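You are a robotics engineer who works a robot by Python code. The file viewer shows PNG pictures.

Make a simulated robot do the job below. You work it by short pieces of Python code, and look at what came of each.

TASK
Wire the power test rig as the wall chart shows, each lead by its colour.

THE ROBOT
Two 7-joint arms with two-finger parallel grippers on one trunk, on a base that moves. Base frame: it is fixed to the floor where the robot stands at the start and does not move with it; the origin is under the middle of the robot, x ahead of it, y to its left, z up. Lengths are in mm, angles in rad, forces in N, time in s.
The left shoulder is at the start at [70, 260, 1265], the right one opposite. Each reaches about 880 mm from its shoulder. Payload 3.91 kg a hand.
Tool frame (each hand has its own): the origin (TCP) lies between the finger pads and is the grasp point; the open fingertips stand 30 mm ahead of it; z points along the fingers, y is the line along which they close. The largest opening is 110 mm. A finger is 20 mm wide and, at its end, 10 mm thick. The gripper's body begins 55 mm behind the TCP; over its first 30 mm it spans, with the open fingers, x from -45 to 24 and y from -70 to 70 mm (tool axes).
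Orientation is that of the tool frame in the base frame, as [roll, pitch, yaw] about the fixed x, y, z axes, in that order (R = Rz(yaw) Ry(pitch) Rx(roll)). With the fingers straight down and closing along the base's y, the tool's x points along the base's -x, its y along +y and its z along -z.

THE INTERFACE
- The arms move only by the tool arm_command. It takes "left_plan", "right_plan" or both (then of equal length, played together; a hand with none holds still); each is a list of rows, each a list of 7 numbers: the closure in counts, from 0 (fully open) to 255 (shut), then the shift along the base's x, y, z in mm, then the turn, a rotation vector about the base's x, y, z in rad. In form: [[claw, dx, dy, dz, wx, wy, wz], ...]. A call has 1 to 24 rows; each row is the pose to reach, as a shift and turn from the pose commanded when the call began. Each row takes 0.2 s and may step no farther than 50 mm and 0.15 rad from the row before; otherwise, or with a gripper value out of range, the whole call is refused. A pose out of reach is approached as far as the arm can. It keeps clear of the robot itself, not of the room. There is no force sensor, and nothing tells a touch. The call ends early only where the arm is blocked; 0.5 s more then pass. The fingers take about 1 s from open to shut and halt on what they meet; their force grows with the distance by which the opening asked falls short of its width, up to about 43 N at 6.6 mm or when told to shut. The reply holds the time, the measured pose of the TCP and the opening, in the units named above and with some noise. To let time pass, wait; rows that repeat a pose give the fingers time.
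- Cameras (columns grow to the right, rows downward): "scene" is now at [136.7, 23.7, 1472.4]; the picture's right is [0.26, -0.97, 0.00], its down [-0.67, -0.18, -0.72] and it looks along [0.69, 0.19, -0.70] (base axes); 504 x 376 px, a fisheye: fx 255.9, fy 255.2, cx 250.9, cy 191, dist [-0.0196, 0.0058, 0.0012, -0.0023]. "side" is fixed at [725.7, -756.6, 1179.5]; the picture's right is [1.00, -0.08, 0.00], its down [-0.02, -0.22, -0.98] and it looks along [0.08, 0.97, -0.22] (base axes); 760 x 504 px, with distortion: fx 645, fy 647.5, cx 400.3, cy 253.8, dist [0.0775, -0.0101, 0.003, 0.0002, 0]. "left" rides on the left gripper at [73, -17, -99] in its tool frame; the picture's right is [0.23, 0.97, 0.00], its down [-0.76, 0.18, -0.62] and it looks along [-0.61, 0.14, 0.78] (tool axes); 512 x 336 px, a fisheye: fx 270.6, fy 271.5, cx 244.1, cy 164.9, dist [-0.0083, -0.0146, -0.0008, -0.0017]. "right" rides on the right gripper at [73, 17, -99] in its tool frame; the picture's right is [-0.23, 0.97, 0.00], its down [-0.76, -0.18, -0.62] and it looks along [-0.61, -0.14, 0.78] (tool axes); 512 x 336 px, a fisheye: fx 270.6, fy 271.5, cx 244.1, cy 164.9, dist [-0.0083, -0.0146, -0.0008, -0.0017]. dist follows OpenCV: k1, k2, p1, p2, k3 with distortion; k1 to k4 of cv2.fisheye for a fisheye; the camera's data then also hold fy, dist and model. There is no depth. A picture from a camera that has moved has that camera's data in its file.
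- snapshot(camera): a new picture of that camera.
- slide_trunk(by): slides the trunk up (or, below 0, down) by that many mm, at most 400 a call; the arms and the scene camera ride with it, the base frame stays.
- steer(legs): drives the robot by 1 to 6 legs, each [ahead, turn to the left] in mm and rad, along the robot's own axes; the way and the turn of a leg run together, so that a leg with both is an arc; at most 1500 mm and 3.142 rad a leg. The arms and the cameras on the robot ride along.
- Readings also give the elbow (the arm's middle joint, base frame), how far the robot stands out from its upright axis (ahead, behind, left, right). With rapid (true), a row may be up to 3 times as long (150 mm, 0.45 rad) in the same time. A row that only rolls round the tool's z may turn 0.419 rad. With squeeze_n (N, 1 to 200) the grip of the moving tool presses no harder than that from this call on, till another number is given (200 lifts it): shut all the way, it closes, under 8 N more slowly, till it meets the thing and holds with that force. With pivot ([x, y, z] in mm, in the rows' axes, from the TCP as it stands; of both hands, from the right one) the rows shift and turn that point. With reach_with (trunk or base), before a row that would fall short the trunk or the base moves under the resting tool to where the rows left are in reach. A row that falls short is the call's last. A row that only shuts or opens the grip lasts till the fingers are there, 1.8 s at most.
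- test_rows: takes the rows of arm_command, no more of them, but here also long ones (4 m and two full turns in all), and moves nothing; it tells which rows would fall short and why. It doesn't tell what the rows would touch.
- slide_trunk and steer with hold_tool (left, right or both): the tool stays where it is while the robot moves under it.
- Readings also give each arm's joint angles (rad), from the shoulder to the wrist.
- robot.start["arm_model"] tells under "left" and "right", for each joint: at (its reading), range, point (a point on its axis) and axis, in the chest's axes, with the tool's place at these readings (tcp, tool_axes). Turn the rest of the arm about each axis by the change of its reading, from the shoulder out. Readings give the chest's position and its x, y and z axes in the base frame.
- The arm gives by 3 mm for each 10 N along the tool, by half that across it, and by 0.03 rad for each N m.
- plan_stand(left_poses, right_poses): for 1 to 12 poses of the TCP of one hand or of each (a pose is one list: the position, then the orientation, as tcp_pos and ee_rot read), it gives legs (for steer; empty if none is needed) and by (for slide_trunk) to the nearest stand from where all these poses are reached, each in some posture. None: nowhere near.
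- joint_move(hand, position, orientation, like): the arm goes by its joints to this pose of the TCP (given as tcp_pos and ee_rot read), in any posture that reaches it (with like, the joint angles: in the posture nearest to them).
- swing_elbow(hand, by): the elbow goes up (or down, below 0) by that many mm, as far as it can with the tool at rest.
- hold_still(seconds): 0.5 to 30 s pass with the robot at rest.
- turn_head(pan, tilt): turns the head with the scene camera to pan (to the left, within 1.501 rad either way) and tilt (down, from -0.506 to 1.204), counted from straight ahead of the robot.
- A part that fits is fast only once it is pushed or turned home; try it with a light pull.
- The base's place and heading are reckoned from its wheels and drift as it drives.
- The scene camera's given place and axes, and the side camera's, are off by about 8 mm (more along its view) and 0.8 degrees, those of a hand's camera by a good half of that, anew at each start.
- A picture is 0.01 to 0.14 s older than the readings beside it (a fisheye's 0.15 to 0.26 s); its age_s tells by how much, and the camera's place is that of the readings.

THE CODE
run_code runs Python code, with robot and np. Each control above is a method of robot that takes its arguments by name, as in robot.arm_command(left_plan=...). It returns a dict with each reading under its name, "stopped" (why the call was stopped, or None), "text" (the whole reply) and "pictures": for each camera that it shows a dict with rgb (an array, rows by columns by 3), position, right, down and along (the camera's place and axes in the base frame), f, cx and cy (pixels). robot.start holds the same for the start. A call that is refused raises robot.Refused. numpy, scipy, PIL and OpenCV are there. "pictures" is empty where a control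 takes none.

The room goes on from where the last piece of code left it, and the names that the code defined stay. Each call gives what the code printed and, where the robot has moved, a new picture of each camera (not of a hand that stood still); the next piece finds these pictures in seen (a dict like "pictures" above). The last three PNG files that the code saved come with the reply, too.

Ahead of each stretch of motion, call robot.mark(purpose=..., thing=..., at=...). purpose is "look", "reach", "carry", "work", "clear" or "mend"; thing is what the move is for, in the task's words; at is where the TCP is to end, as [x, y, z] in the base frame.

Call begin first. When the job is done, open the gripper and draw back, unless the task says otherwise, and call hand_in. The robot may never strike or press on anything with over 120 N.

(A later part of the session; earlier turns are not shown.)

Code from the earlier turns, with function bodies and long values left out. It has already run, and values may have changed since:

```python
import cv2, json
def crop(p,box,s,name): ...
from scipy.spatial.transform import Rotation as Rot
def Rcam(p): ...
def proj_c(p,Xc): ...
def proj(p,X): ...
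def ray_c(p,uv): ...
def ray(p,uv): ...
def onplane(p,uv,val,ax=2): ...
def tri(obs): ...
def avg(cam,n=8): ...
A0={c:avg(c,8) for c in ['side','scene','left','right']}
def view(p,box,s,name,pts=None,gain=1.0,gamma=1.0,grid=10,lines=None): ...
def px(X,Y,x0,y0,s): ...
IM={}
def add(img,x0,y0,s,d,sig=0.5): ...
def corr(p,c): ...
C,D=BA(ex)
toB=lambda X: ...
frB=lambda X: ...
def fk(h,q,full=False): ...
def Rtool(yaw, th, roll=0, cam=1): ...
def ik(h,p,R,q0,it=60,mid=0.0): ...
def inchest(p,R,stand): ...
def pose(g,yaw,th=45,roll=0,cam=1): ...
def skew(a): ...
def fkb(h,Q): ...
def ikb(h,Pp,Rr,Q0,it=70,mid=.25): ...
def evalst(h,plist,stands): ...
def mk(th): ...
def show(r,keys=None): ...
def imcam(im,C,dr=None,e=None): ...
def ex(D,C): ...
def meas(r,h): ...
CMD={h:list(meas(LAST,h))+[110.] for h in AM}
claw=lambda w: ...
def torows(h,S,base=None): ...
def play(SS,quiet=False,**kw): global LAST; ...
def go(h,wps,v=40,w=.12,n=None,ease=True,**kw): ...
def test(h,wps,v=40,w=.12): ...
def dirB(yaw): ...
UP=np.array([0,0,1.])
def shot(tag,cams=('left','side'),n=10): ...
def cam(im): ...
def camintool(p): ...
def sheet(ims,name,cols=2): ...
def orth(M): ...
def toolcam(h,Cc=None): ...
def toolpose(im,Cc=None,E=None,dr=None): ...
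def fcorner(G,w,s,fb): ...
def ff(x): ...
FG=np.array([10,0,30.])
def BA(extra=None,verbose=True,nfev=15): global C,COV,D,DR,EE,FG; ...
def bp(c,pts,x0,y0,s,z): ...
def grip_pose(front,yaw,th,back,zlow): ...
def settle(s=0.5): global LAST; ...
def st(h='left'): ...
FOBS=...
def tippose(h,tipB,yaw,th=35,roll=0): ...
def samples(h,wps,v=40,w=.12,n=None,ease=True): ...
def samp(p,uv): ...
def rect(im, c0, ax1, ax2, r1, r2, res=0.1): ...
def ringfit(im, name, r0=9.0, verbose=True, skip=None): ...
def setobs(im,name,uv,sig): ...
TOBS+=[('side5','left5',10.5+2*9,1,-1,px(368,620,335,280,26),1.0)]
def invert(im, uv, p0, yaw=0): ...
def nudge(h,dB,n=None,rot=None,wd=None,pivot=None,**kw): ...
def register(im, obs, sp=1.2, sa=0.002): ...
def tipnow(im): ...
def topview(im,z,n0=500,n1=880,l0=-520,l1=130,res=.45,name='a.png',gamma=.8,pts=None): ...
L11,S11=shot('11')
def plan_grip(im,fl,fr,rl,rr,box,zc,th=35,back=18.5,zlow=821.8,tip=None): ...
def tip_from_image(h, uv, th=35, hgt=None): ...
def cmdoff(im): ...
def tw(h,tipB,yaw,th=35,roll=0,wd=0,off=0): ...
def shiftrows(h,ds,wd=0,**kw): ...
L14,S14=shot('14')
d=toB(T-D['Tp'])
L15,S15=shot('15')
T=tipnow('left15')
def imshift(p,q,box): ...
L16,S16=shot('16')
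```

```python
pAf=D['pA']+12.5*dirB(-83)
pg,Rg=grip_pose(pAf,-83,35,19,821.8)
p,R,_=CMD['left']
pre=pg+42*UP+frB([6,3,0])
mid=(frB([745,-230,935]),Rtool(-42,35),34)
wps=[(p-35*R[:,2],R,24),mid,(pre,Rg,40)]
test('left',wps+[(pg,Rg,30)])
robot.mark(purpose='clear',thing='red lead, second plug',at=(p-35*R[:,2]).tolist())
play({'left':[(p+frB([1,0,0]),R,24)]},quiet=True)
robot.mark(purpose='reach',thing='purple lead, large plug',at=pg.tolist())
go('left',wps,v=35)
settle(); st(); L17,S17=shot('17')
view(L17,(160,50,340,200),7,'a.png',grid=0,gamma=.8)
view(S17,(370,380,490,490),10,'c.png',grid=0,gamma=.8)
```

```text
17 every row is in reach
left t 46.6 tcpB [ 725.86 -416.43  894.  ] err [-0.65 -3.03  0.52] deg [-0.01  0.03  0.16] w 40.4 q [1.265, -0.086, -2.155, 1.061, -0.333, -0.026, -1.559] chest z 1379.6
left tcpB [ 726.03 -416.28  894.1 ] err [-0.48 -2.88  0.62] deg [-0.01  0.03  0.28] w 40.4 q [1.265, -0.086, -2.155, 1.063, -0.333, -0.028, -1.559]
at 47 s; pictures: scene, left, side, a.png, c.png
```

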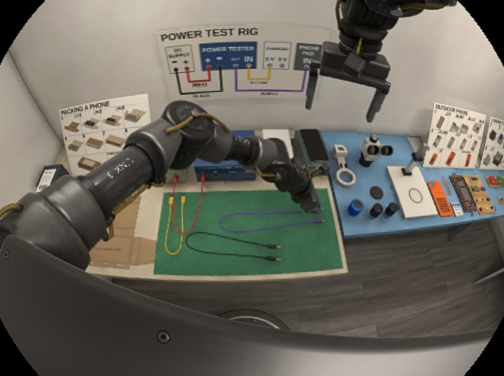

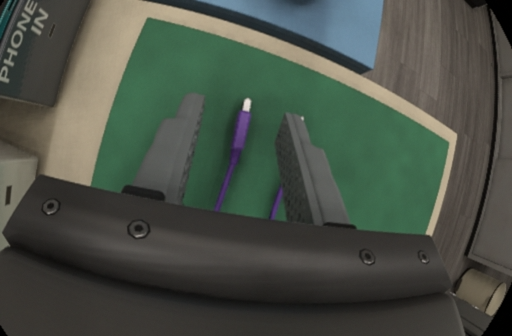

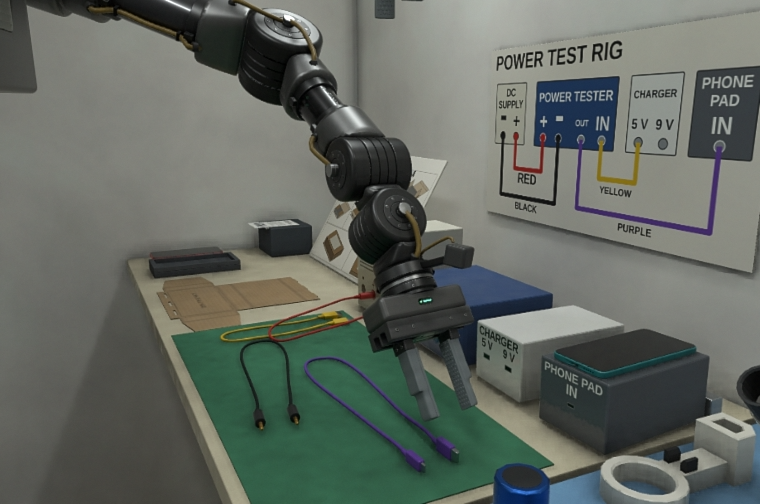

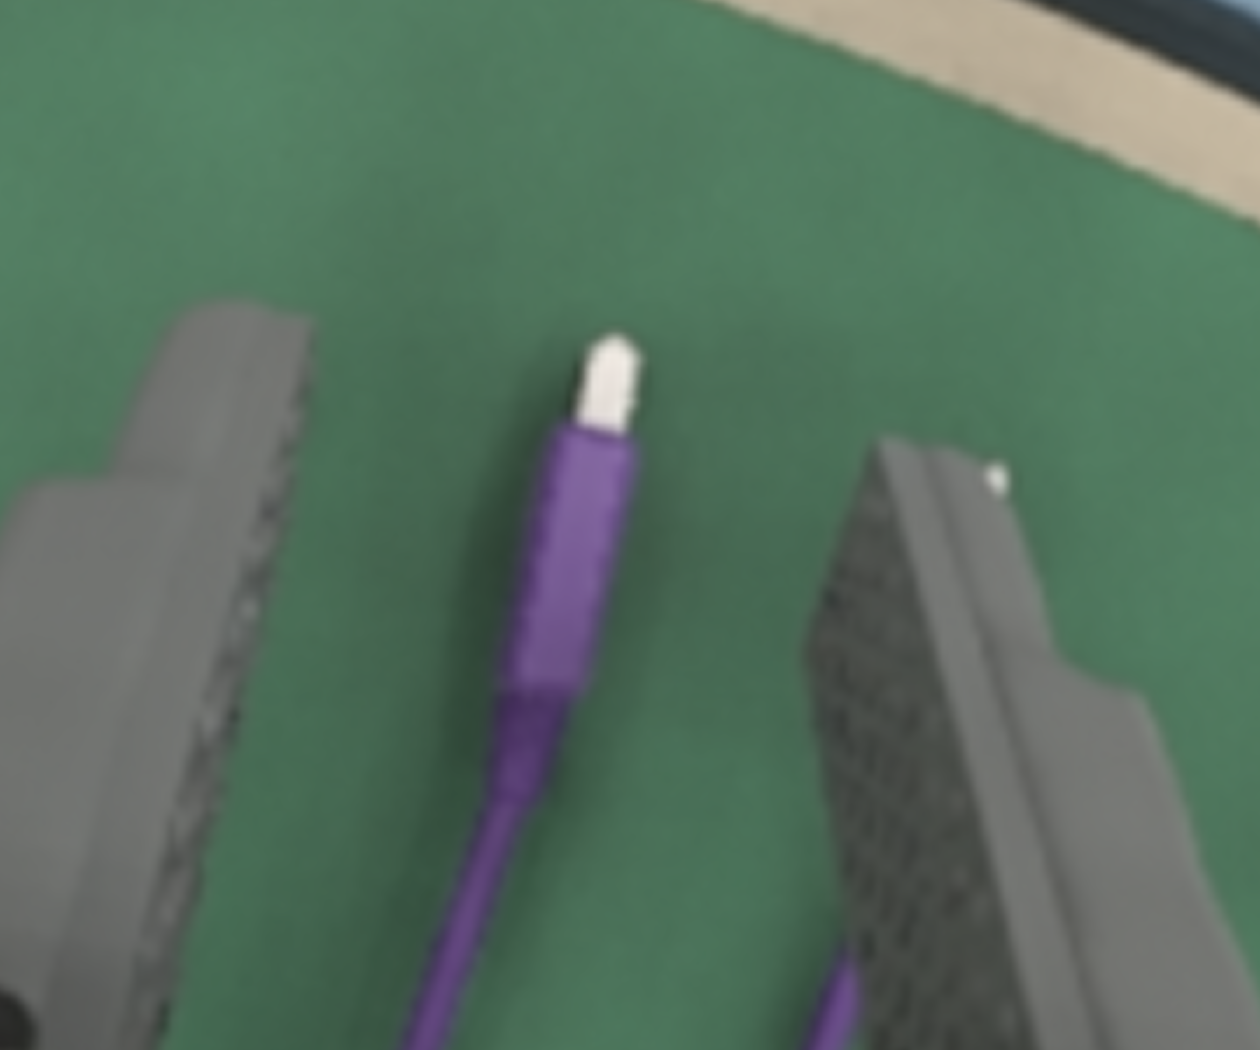

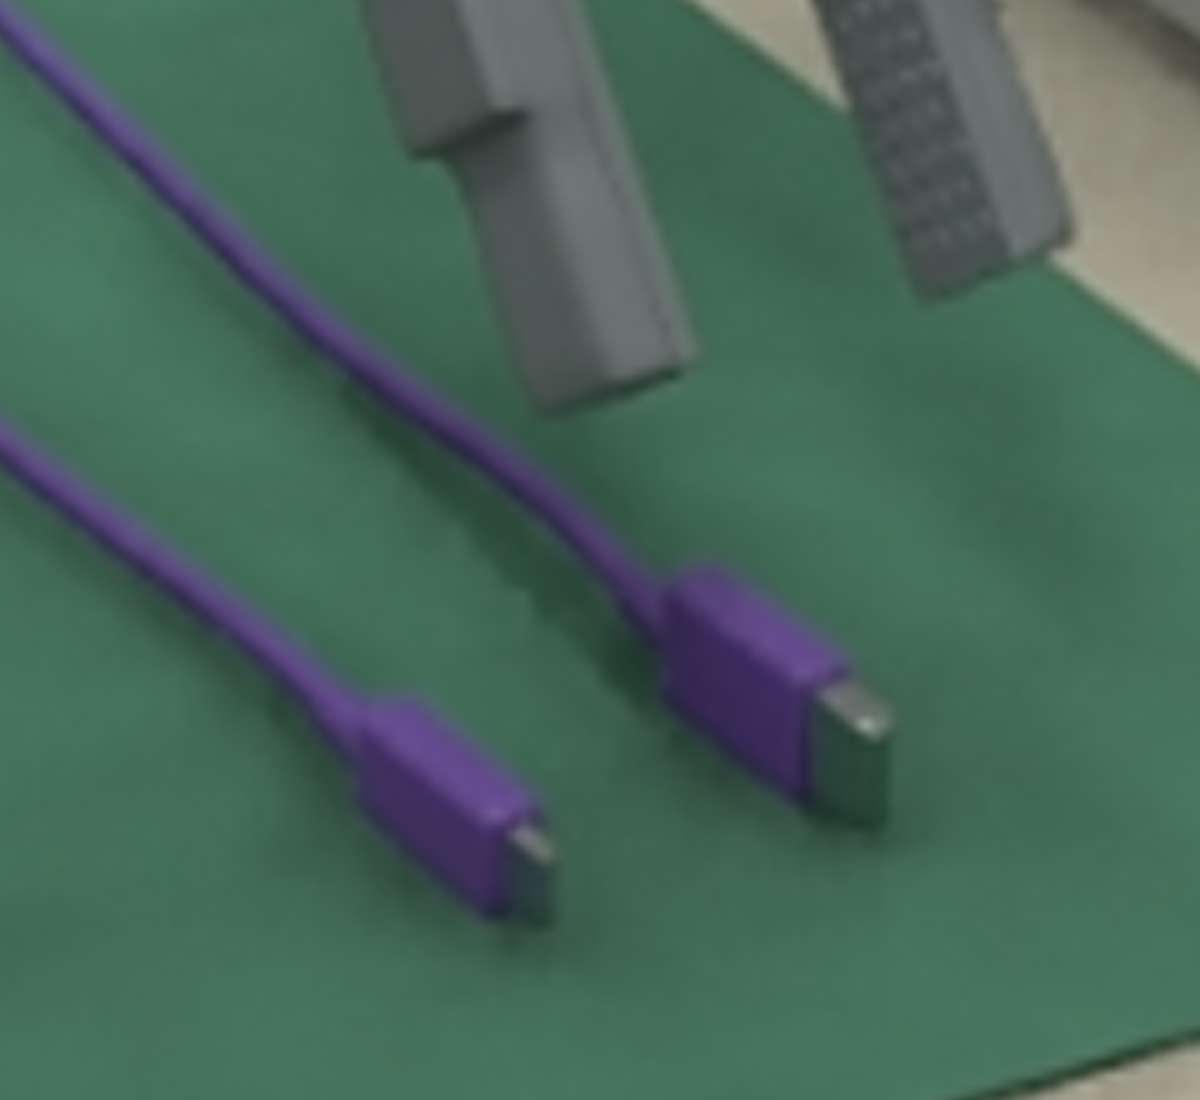

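```python
names=['mFR','V9','V5']; XD=np.array([D[n] for n in names])
view(L17,(0,0,170,220),6,'a.png',pts=proj(cam('left17'),XD),grid=0,gamma=.6)
sheet([view(A0['side'],(555,390,585,420),22,None,gamma=.7,gain=1.5),view(A0['side'],(471,341,501,371),22,None,gamma=.8),view(A0['side'],(414,312,444,342),22,None,gamma=.7,gain=1.8),view(A0['side'],(431,322,461,352),22,None,gamma=.7,gain=1.8)],'b.png')
view(L11,(335,0,512,125),8,'c.png',pts=proj(cam('left11'),[D[n] for n in ['OUT','TIN','V5','V9','tbFR']]),grid=0,gamma=.6)
```

```text
at 47 s; pictures: a.png, b.png, c.png
```

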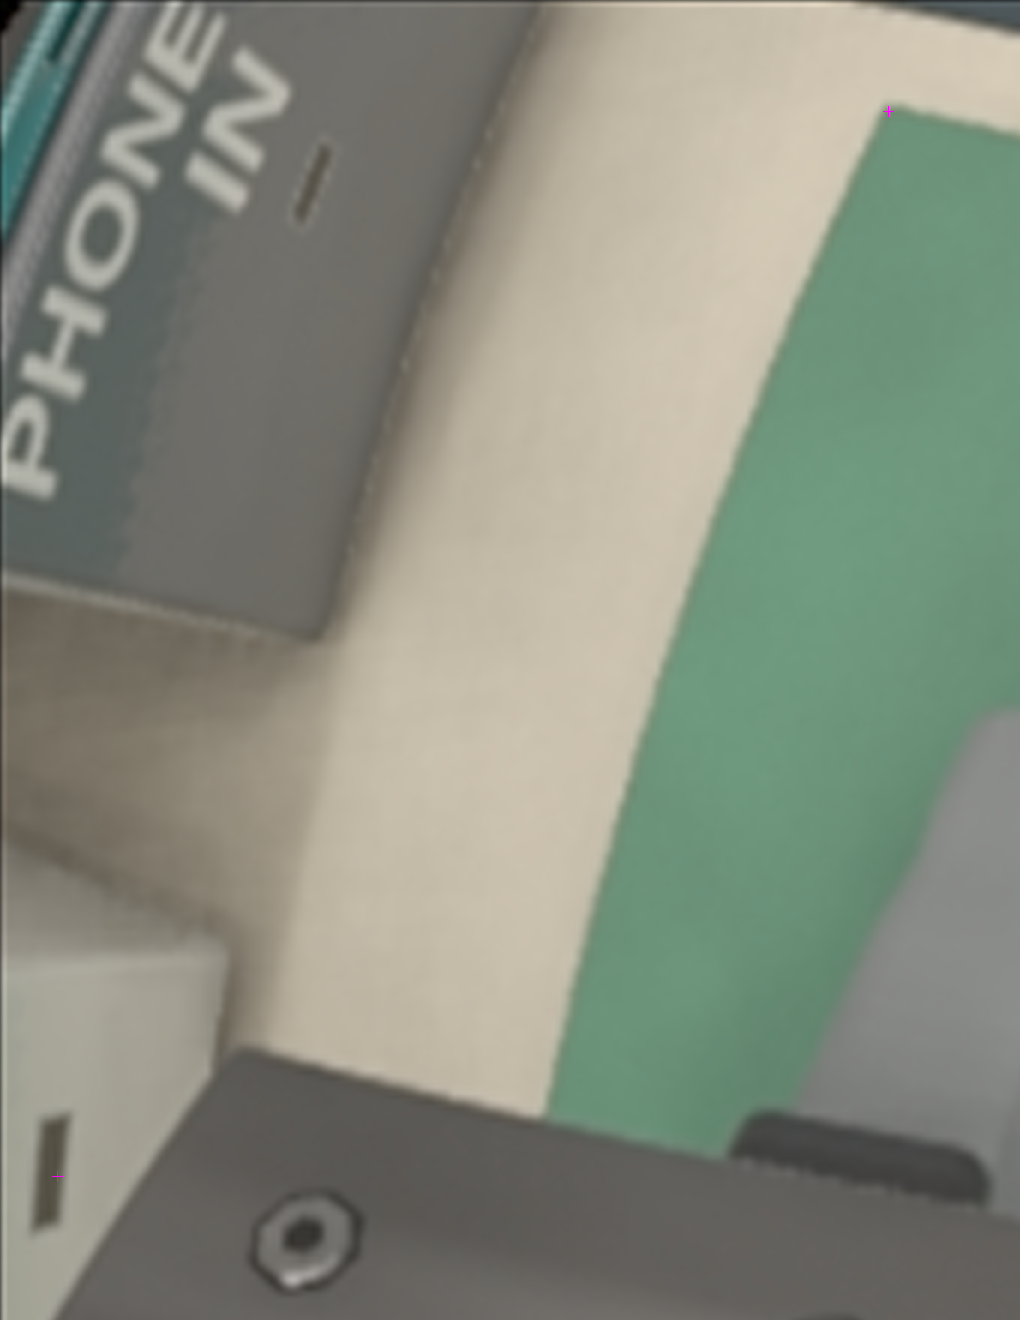

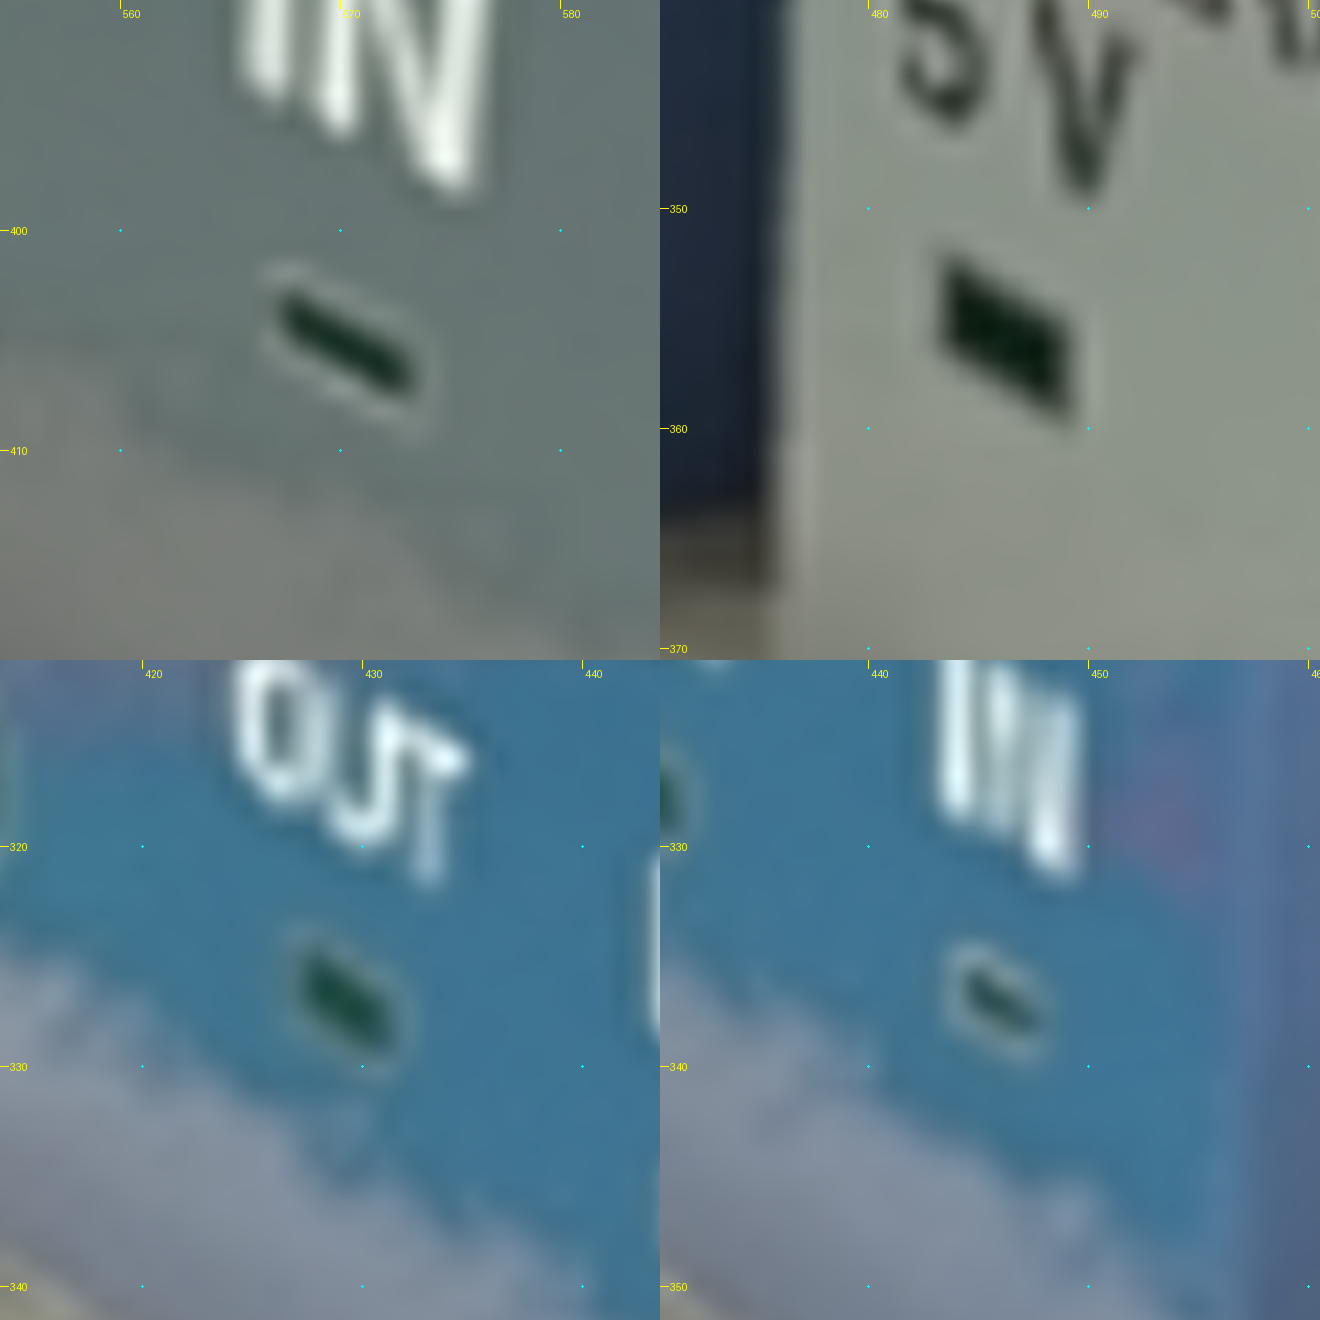

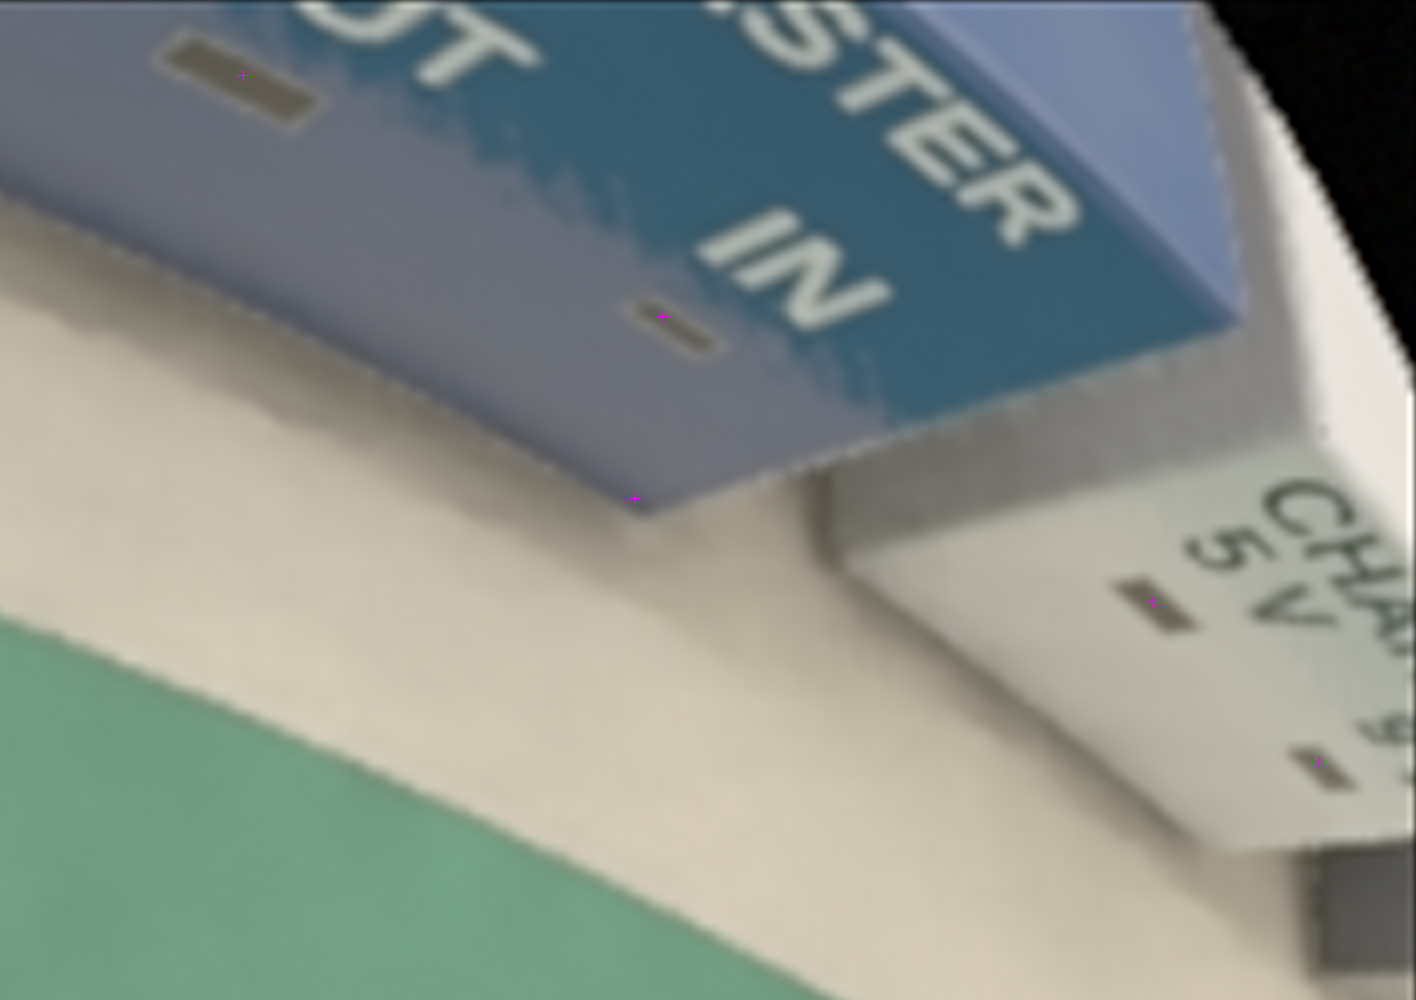

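```python
print('tester',imshift(A0['side'],S16,(420,280,470,345)),'supply',imshift(A0['side'],S17,(355,220,385,275)))
setobs('side0','PAD',px(346,345,555,390,22),.12); setobs('side0','V5',px(1006-660,339,471,341,22),.12)
setobs('side0','OUT',px(347,1004-660,414,312,22),.15); setobs('side0','TIN',px(999-660,1001-660,431,322,22),.15)
add('left11',335,0,8,dict(OUT=(239,80),TIN=(676,327),V5=(1155,605),V9=(1322,769)),.2)
add('left11',335,0,8,dict(tbFR=(641,519),tFR=(1245,324)),.5); add('left11',15,5,11,dict(mFL=(180,140)),.3)
add('left17',0,0,6,dict(PAD=(314,183),V9=(51,1172),mFR=(886,103)),.2); add('left17',0,0,6,dict(pbFL=(322,641)),.5)
add('side0',460,290,5.5,dict(pbFL=(436,703)),.6)
TOBS+=[('side17','left17',40.4,-1,-1,px(924,305,370,380,10),.3),('side17','left17',40.4,-1,1,px(1009,263,370,380,10),.4),('side17','left17',40.4,1,1,px(699,359,370,380,10),.3)]
FOBS+=[('left',40.4,-1,1,px(318,316,160,50,7)),('left',40.4,1,1,px(880,434,160,50,7)),('left',40.4,1,-1,px(801,652,160,50,7))]
for im,n in [('left6','Sp'),('left6','Sm'),('left6','Tp'),('left13','Tp'),('left13','Tm')]: setobs(im,n,ringfit(im,n,8.5,False),.2)
add('left17',160,50,7,dict(pAf=(598,432),pAb=(543,690)),.4); add('side17',370,380,10,dict(pAf=(828,676),pAb=(693,570)),.4)
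SOCK=['Sm','Sp','Tp','Tm','OUT','TIN','V5','V9','PAD']
def ex(D,C):
    r=[(D['mFL'][2]-D['mFR'][2])/.3]
    for b in 'stc':
        z=[D[b+k][2] for k in('FL','FR','BL','BR')]; r+=list((z-np.mean(z))/.7)
    z=np.array([D[k][2] for k in SOCK]); r+=list((z-z.mean())/.25)
    a,b=D['Tp'],D['TIN']; u=(b-a)/np.linalg.norm(b-a); nr=np.cross(UP,u)
    r+=[(D[k]-a)@nr/.1 for k in('Tm','OUT')]
    return r
BA(ex)
for n in SOCK+['pAf','pAb','mFL','mFR','pbFL']: print(n,toB(D[n]))
for im in ('left11','left17'):
    t,R=toolpose(im); print(im,EE[im][:3],np.degrees(EE[im][3:]),'tool',toB(t),'read',toB(IM[im][1]['tcp'][0]),'cmd',toB(IM[im][1]['cmd'][0]),np.degrees(toB(Rot.from_matrix(R@IM[im][1]['cmd'][1].T).as_rotvec())))
print(bp(cam('left17'),[(555,424),(641,440),(498,682),(586,698),(617,333),(576,418),(629,430)],160,50,7,D['pAf'][2]-1))
```

```text
tester (array([0.04, 0.07], dtype=float32), 0.9887793198008661) supply (array([  1.36, -25.36], dtype=float32), 0.26762803242648425)
side [ 7.19 -1.53  3.23] [ 0.25 -0.13 -0.19] +- [1.58 1.52 1.78] [0.08 0.09 0.11]
scene [ 2.58 -3.4   1.45] [ 0.13  0.62 -0.37] +- [3.06 3.04 1.72] [0.2  0.2  0.12]
left [1.15 2.77 7.11] [0.15 0.09 0.14] +- [0.23 0.59 0.7 ] [0.1  0.08 0.07]
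right [-0.35  1.68 10.58] [-0.16  0.08  0.28] +- [0.36 0.64 0.72] [0.14 0.12 0.09]
drift [ 1.5  -0.39] 0.13332667546056215 finger [ 9.73  0.79 29.11] [0.07 0.09 0.82] rms 0.42670710691460745 [('right0', 'sBR', array([-2.1,  1.2])), ('side2', 'left2', array([0.9, 1. ]))]
Sm [853.66  87.48 859.01]
Sp [853.88  43.55 858.91]
Tp [856.82 -53.43 858.91]
Tm [856.86 -97.46 859.05]
OUT [ 856.78 -157.43  858.81]
TIN [ 856.76 -207.29  859.12]
V5 [ 868.13 -293.83  858.85]
V9 [ 868.32 -342.08  858.89]
PAD [ 868.64 -457.73  858.91]
pAf [ 724.43 -443.46  835.79]
pAb [ 722.07 -419.15  836.6 ]
mFL [815.42  95.48 819.91]
mFR [ 817.23 -494.54  819.93]
pbFL [ 866.91 -408.44  822.65]
left11 [-0.06 -0.62 -0.15] [ 0.02  0.06 -0.09] tool [744.94 -98.48 881.09] read [744.24 -97.75 881.8 ] cmd [747.09 -96.28 881.28] [-0.2   0.   -0.13]
left17 [0.27 0.18 0.79] [ 0.02 -0.04  0.01] tool [ 725.9  -416.65  892.98] read [ 726.03 -416.28  894.1 ] cmd [ 726.51 -413.4   893.48] [-0.03 -0.06  0.2 ]
[[ 728.42 -443.06  834.79]
 [ 720.3  -444.24  834.79]
 [ 726.08 -418.62  834.79]
 [ 717.82 -419.72  834.79]
 [ 725.56 -453.19  834.79]
 [ 726.73 -444.23  834.79]
 [ 721.66 -444.77  834.79]]
at 47 s; pictures: none, as the robot has not moved
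```

```python
fA=frB([724.4,-443.6,828]); yawA=-84.4; sL=dirB(yawA+90)
t,R=toolpose('left17'); off=CMD['left'][0]-t; print(toB(off))
off=frB([.5,2.2,0])
pt,Rt=grip_pose(fA,yawA,35,17.5,831.0); pt=pt+off
W=36
robot.mark(purpose='work',thing='purple lead, large plug: tip it flat',at=(pt+(W/2+7)*sL).tolist())
go('left',[(pt+(W/2-8)*sL+12*UP,Rt,W),(pt+(W/2-7.5)*sL,Rt,W)],v=14)
go('left',[(pt+(W/2+7)*sL,Rt,W)],n=4,ease=False)
settle(); st(); L18,S18=shot('18')
view(L18,(160,50,340,200),7,'a.png',grid=0,gamma=.8)
view(S18,(390,400,500,490),11,'c.png',grid=0,gamma=.8)
```

```text
[0.61 3.25 0.49]
left t 48.4 tcpB [ 731.14 -415.67  860.3 ] err [-1.65 -1.4  -0.13] deg [ 0.02  0.27 -0.09] w 36.2 q [1.189, -0.131, -2.19, 0.883, -0.291, 0.079, -1.627] chest z 1379.6
left t 49.5 tcpB [ 745.34 -413.69  861.4 ] err [-1.88 -0.83  0.97] deg [ 0.02  0.27 -0.09] w 36.2 q [1.183, -0.141, -2.194, 0.819, -0.291, 0.131, -1.639] chest z 1379.6
left tcpB [ 745.58 -413.89  861.3 ] err [-1.64 -1.04  0.87] deg [ 0.02  0.27 -0.09] w 36.2 q [1.182, -0.143, -2.196, 0.817, -0.291, 0.133, -1.639]
at 50 s; pictures: scene, left, side, a.png, c.png
```

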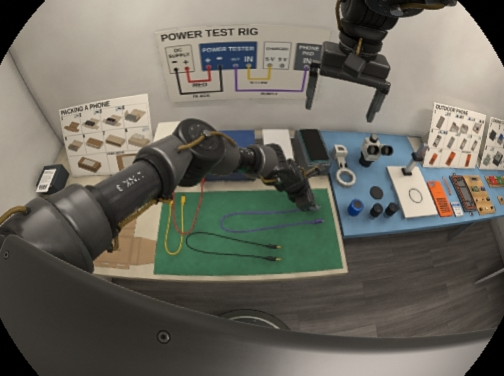

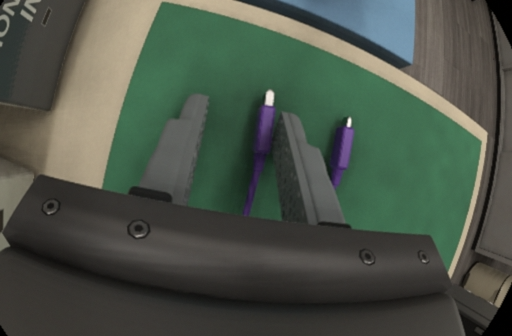

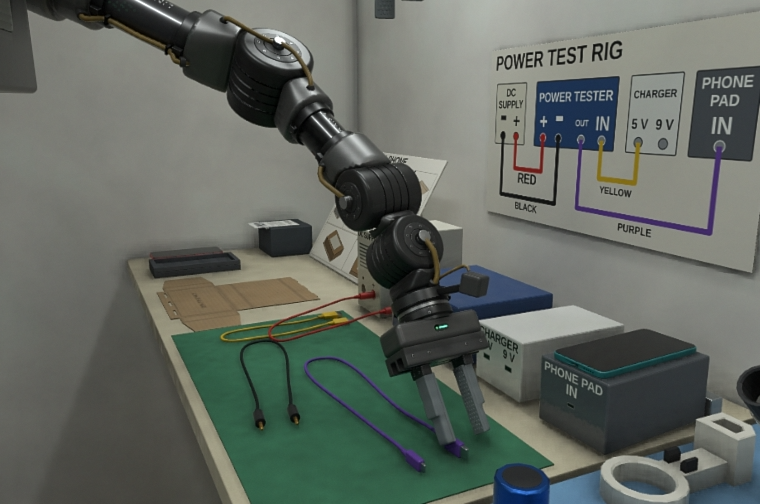

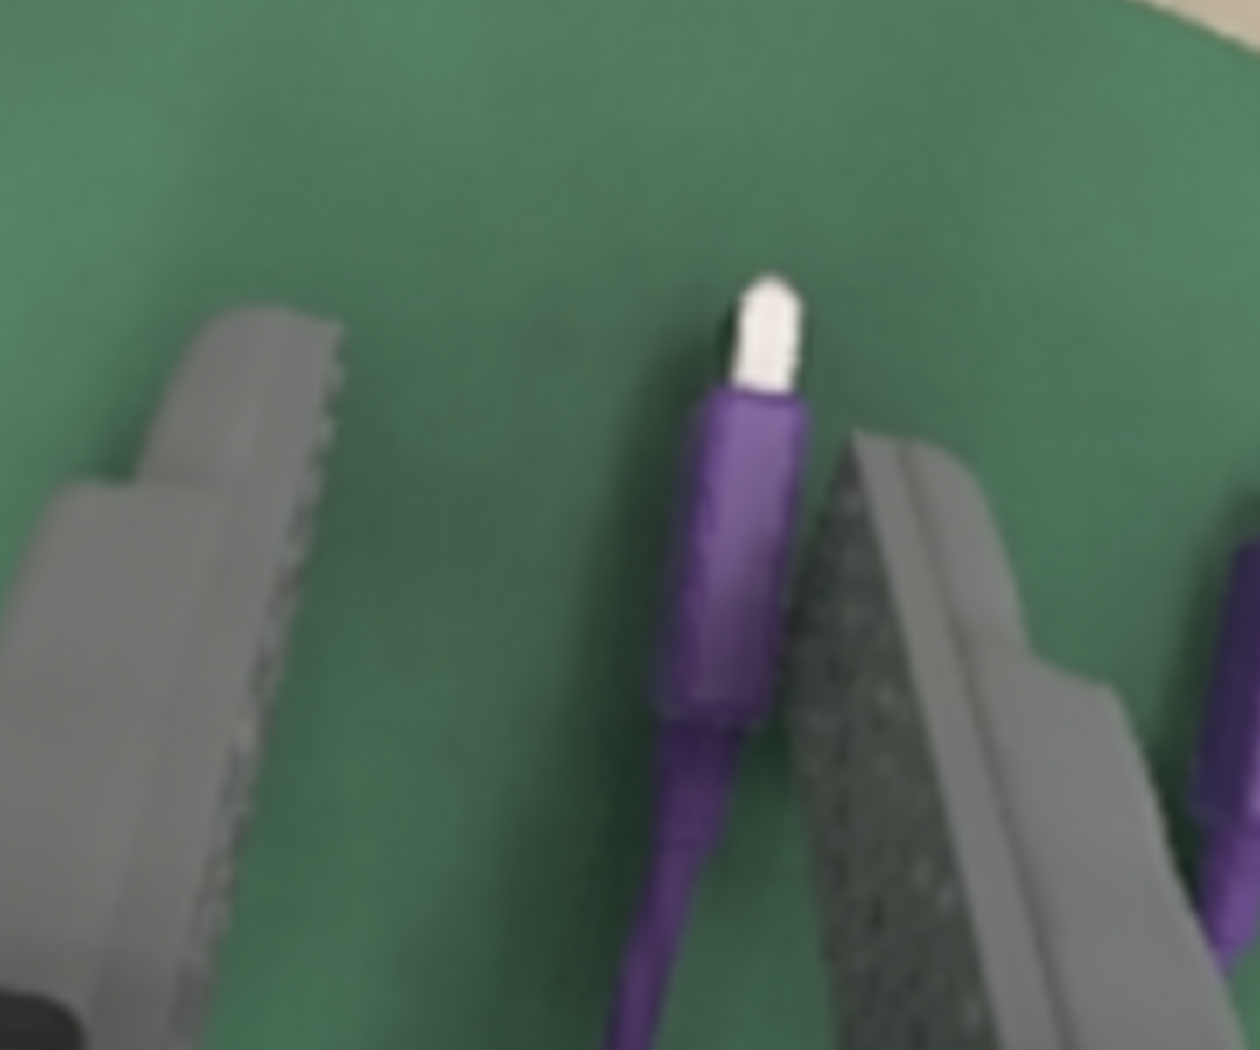

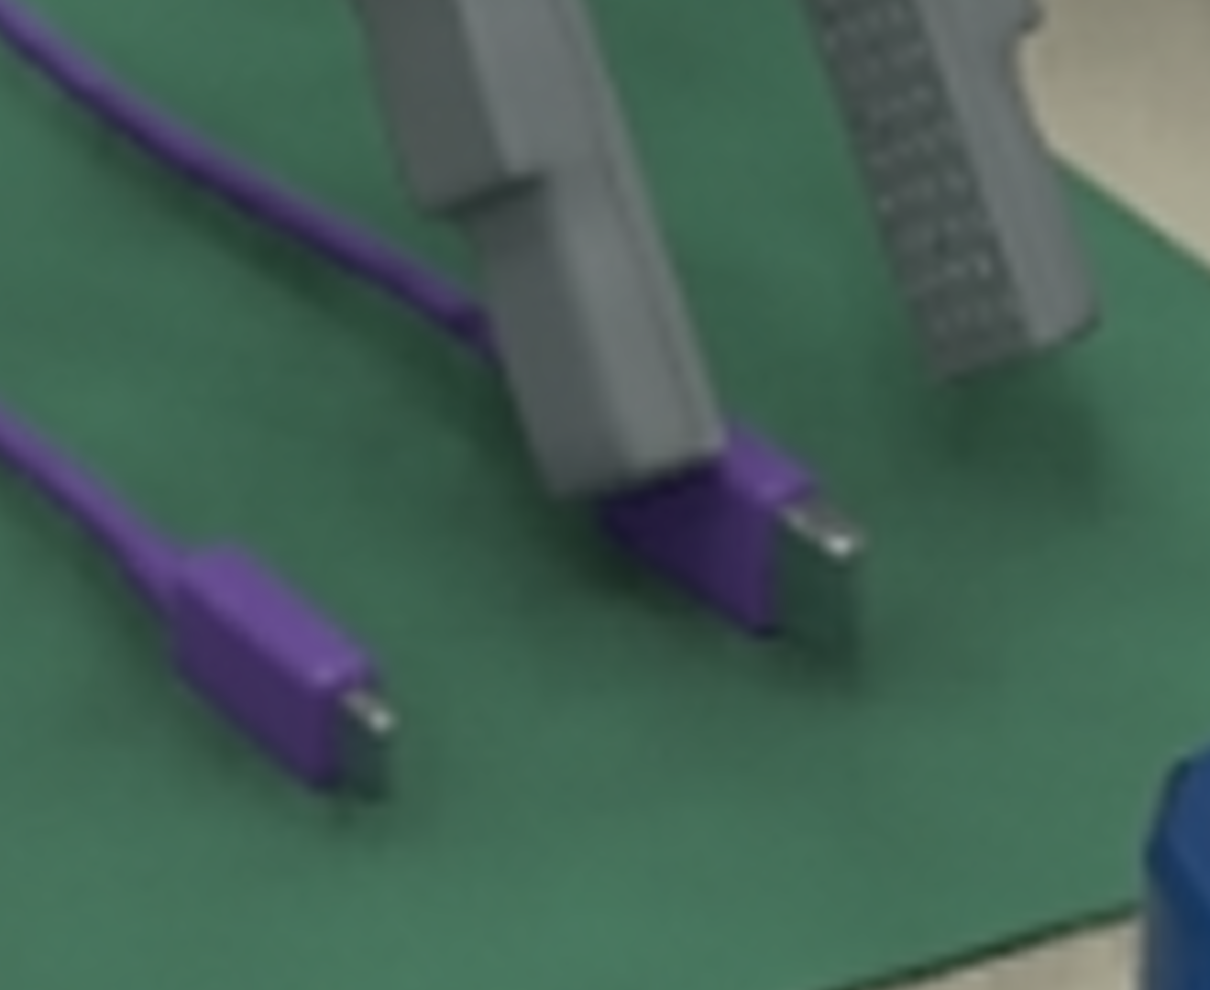

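```python
robot.mark(purpose='mend',thing='purple lead, large plug: tip it flat',at=(CMD['left'][0]+14*sL).tolist())
p,R,_=CMD['left']
play({'left':[(p+a*sL+b*UP,R,W) for a,b in [(1.5,1.3),(4,2.6),(7,3.2),(10.5,2.8),(14,1.5)]]})
settle(); st(); L19,S19=shot('19')
view(L19,(160,50,340,200),7,'a.png',grid=0,gamma=.8)
view(S19,(390,400,500,490),11,'c.png',grid=0,gamma=.8)
```

```text
left t 51.7 tcpB [ 760.87 -411.38  861.5 ] err [-0.29  0.11 -0.43] deg [ 0.02  0.27 -0.09] w 36.2 q [1.161, -0.148, -2.133, 0.733, -0.339, 0.18, -1.712] chest z 1379.4
left tcpB [ 760.74 -411.44  861.6 ] err [-0.42  0.05 -0.33] deg [ 0.02  0.27 -0.09] w 36.2 q [1.161, -0.147, -2.135, 0.735, -0.337, 0.178, -1.712]
at 52 s; pictures: scene, left, side, a.png, c.png
```

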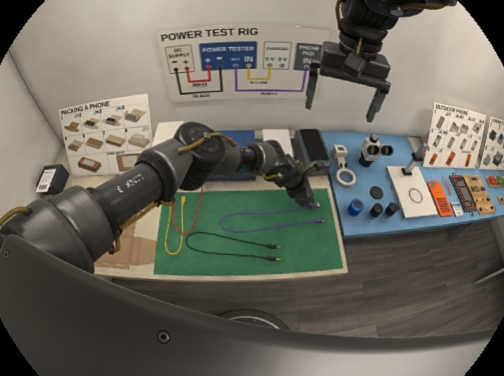

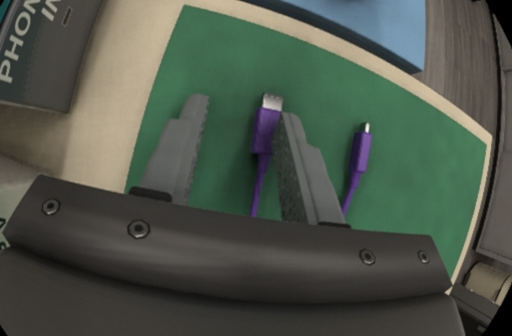

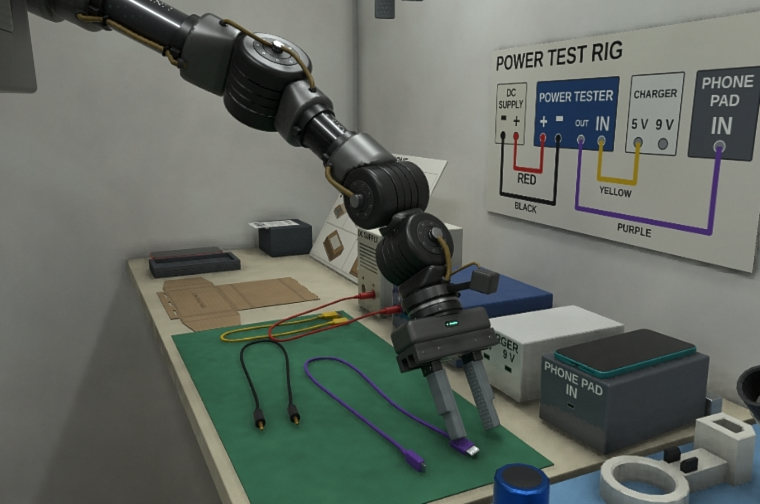

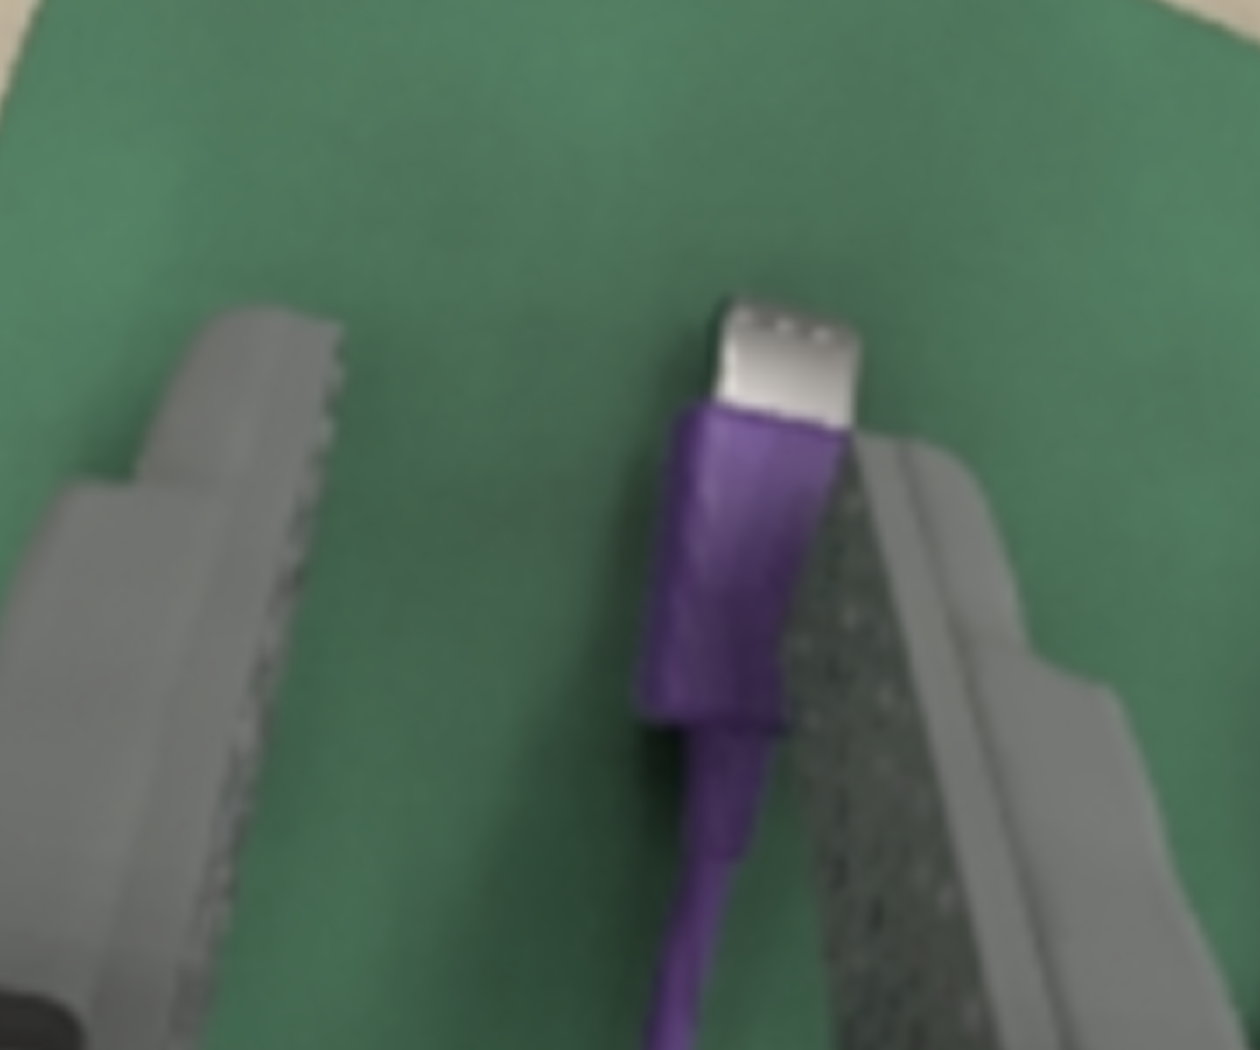

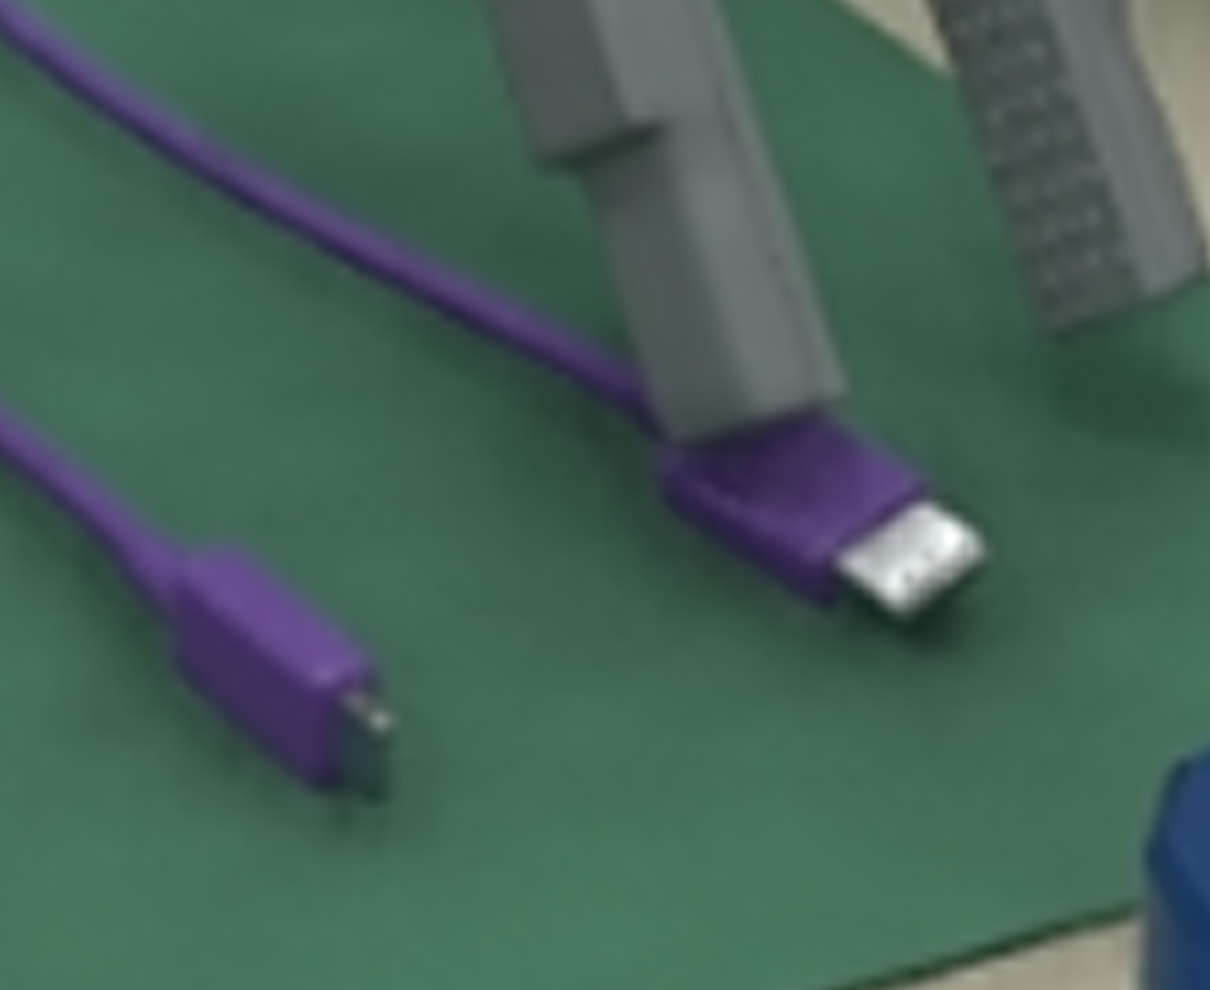

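```python
register('left19',{'mFR':((183.5,5.3),1.)}) if False else None
c=cam('left19'); s_=cam('side19')
pts=[]
for a,b in [((715,402),(925,497)),((852,428),(835,563)),((733,297),(985,548)),((862,328),(903,617))]:
    X,e=tri([(c,px(*a,160,50,7)),(s_,px(*b,390,400,11))]); print(toB(X),e); pts.append(X)
for i in (0,2):
    d=pts[i]-pts[i+1]; print(np.linalg.norm(d),np.degrees(np.arcsin(d[2]/np.linalg.norm(d))))
t,R=toolpose('left19'); print('right finger low corner',toB(t+R@fcorner(FG,36.2,1,-1)))
```

```text
[ 752.5  -442.92  831.41] [[1.2, 1.4], [1.0, 0.1]]
[ 740.64 -445.13  828.48] [[0.9, 1.2], [0.8, 0.1]]
[ 753.39 -451.91  830.42] [[1.1, 1.3], [0.9, 0.0]]
[ 742.15 -454.06  827.16] [[0.5, 0.6], [0.4, 0.0]]
12.410379774899123 13.661695601733697
11.90070324554295 15.884546109982002
right finger low corner [ 743.39 -426.39  832.97]
at 52 s; pictures: none, as the robot has not moved
```

```python
robot.mark(purpose='reach',thing='purple lead, large plug',at=(CMD['left'][0]-17.5*sL-9*UP).tolist())
go('left',[(CMD['left'][0]-17.3*sL,None,27)],n=4)
settle(); st(); L20,S20=shot('20')
view(L20,(160,50,340,200),7,'a.png',grid=0,gamma=.8)
view(S20,(390,400,500,490),11,'c.png',grid=0,gamma=.8)
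```

```text
left t 53.5 tcpB [ 742.62 -412.15  863.1 ] err [-1.31  1.03  1.17] deg [ 0.02  0.27 -0.09] w 27.7 q [1.169, -0.122, -2.122, 0.838, -0.339, 0.101, -1.698] chest z 1379.4
left tcpB [ 742.68 -412.28  863.  ] err [-1.26  0.9   1.07] deg [ 0.02  0.27 -0.09] w 27.7 q [1.169, -0.122, -2.122, 0.836, -0.339, 0.103, -1.698]
at 54 s; pictures: scene, left, side, a.png, c.png
```

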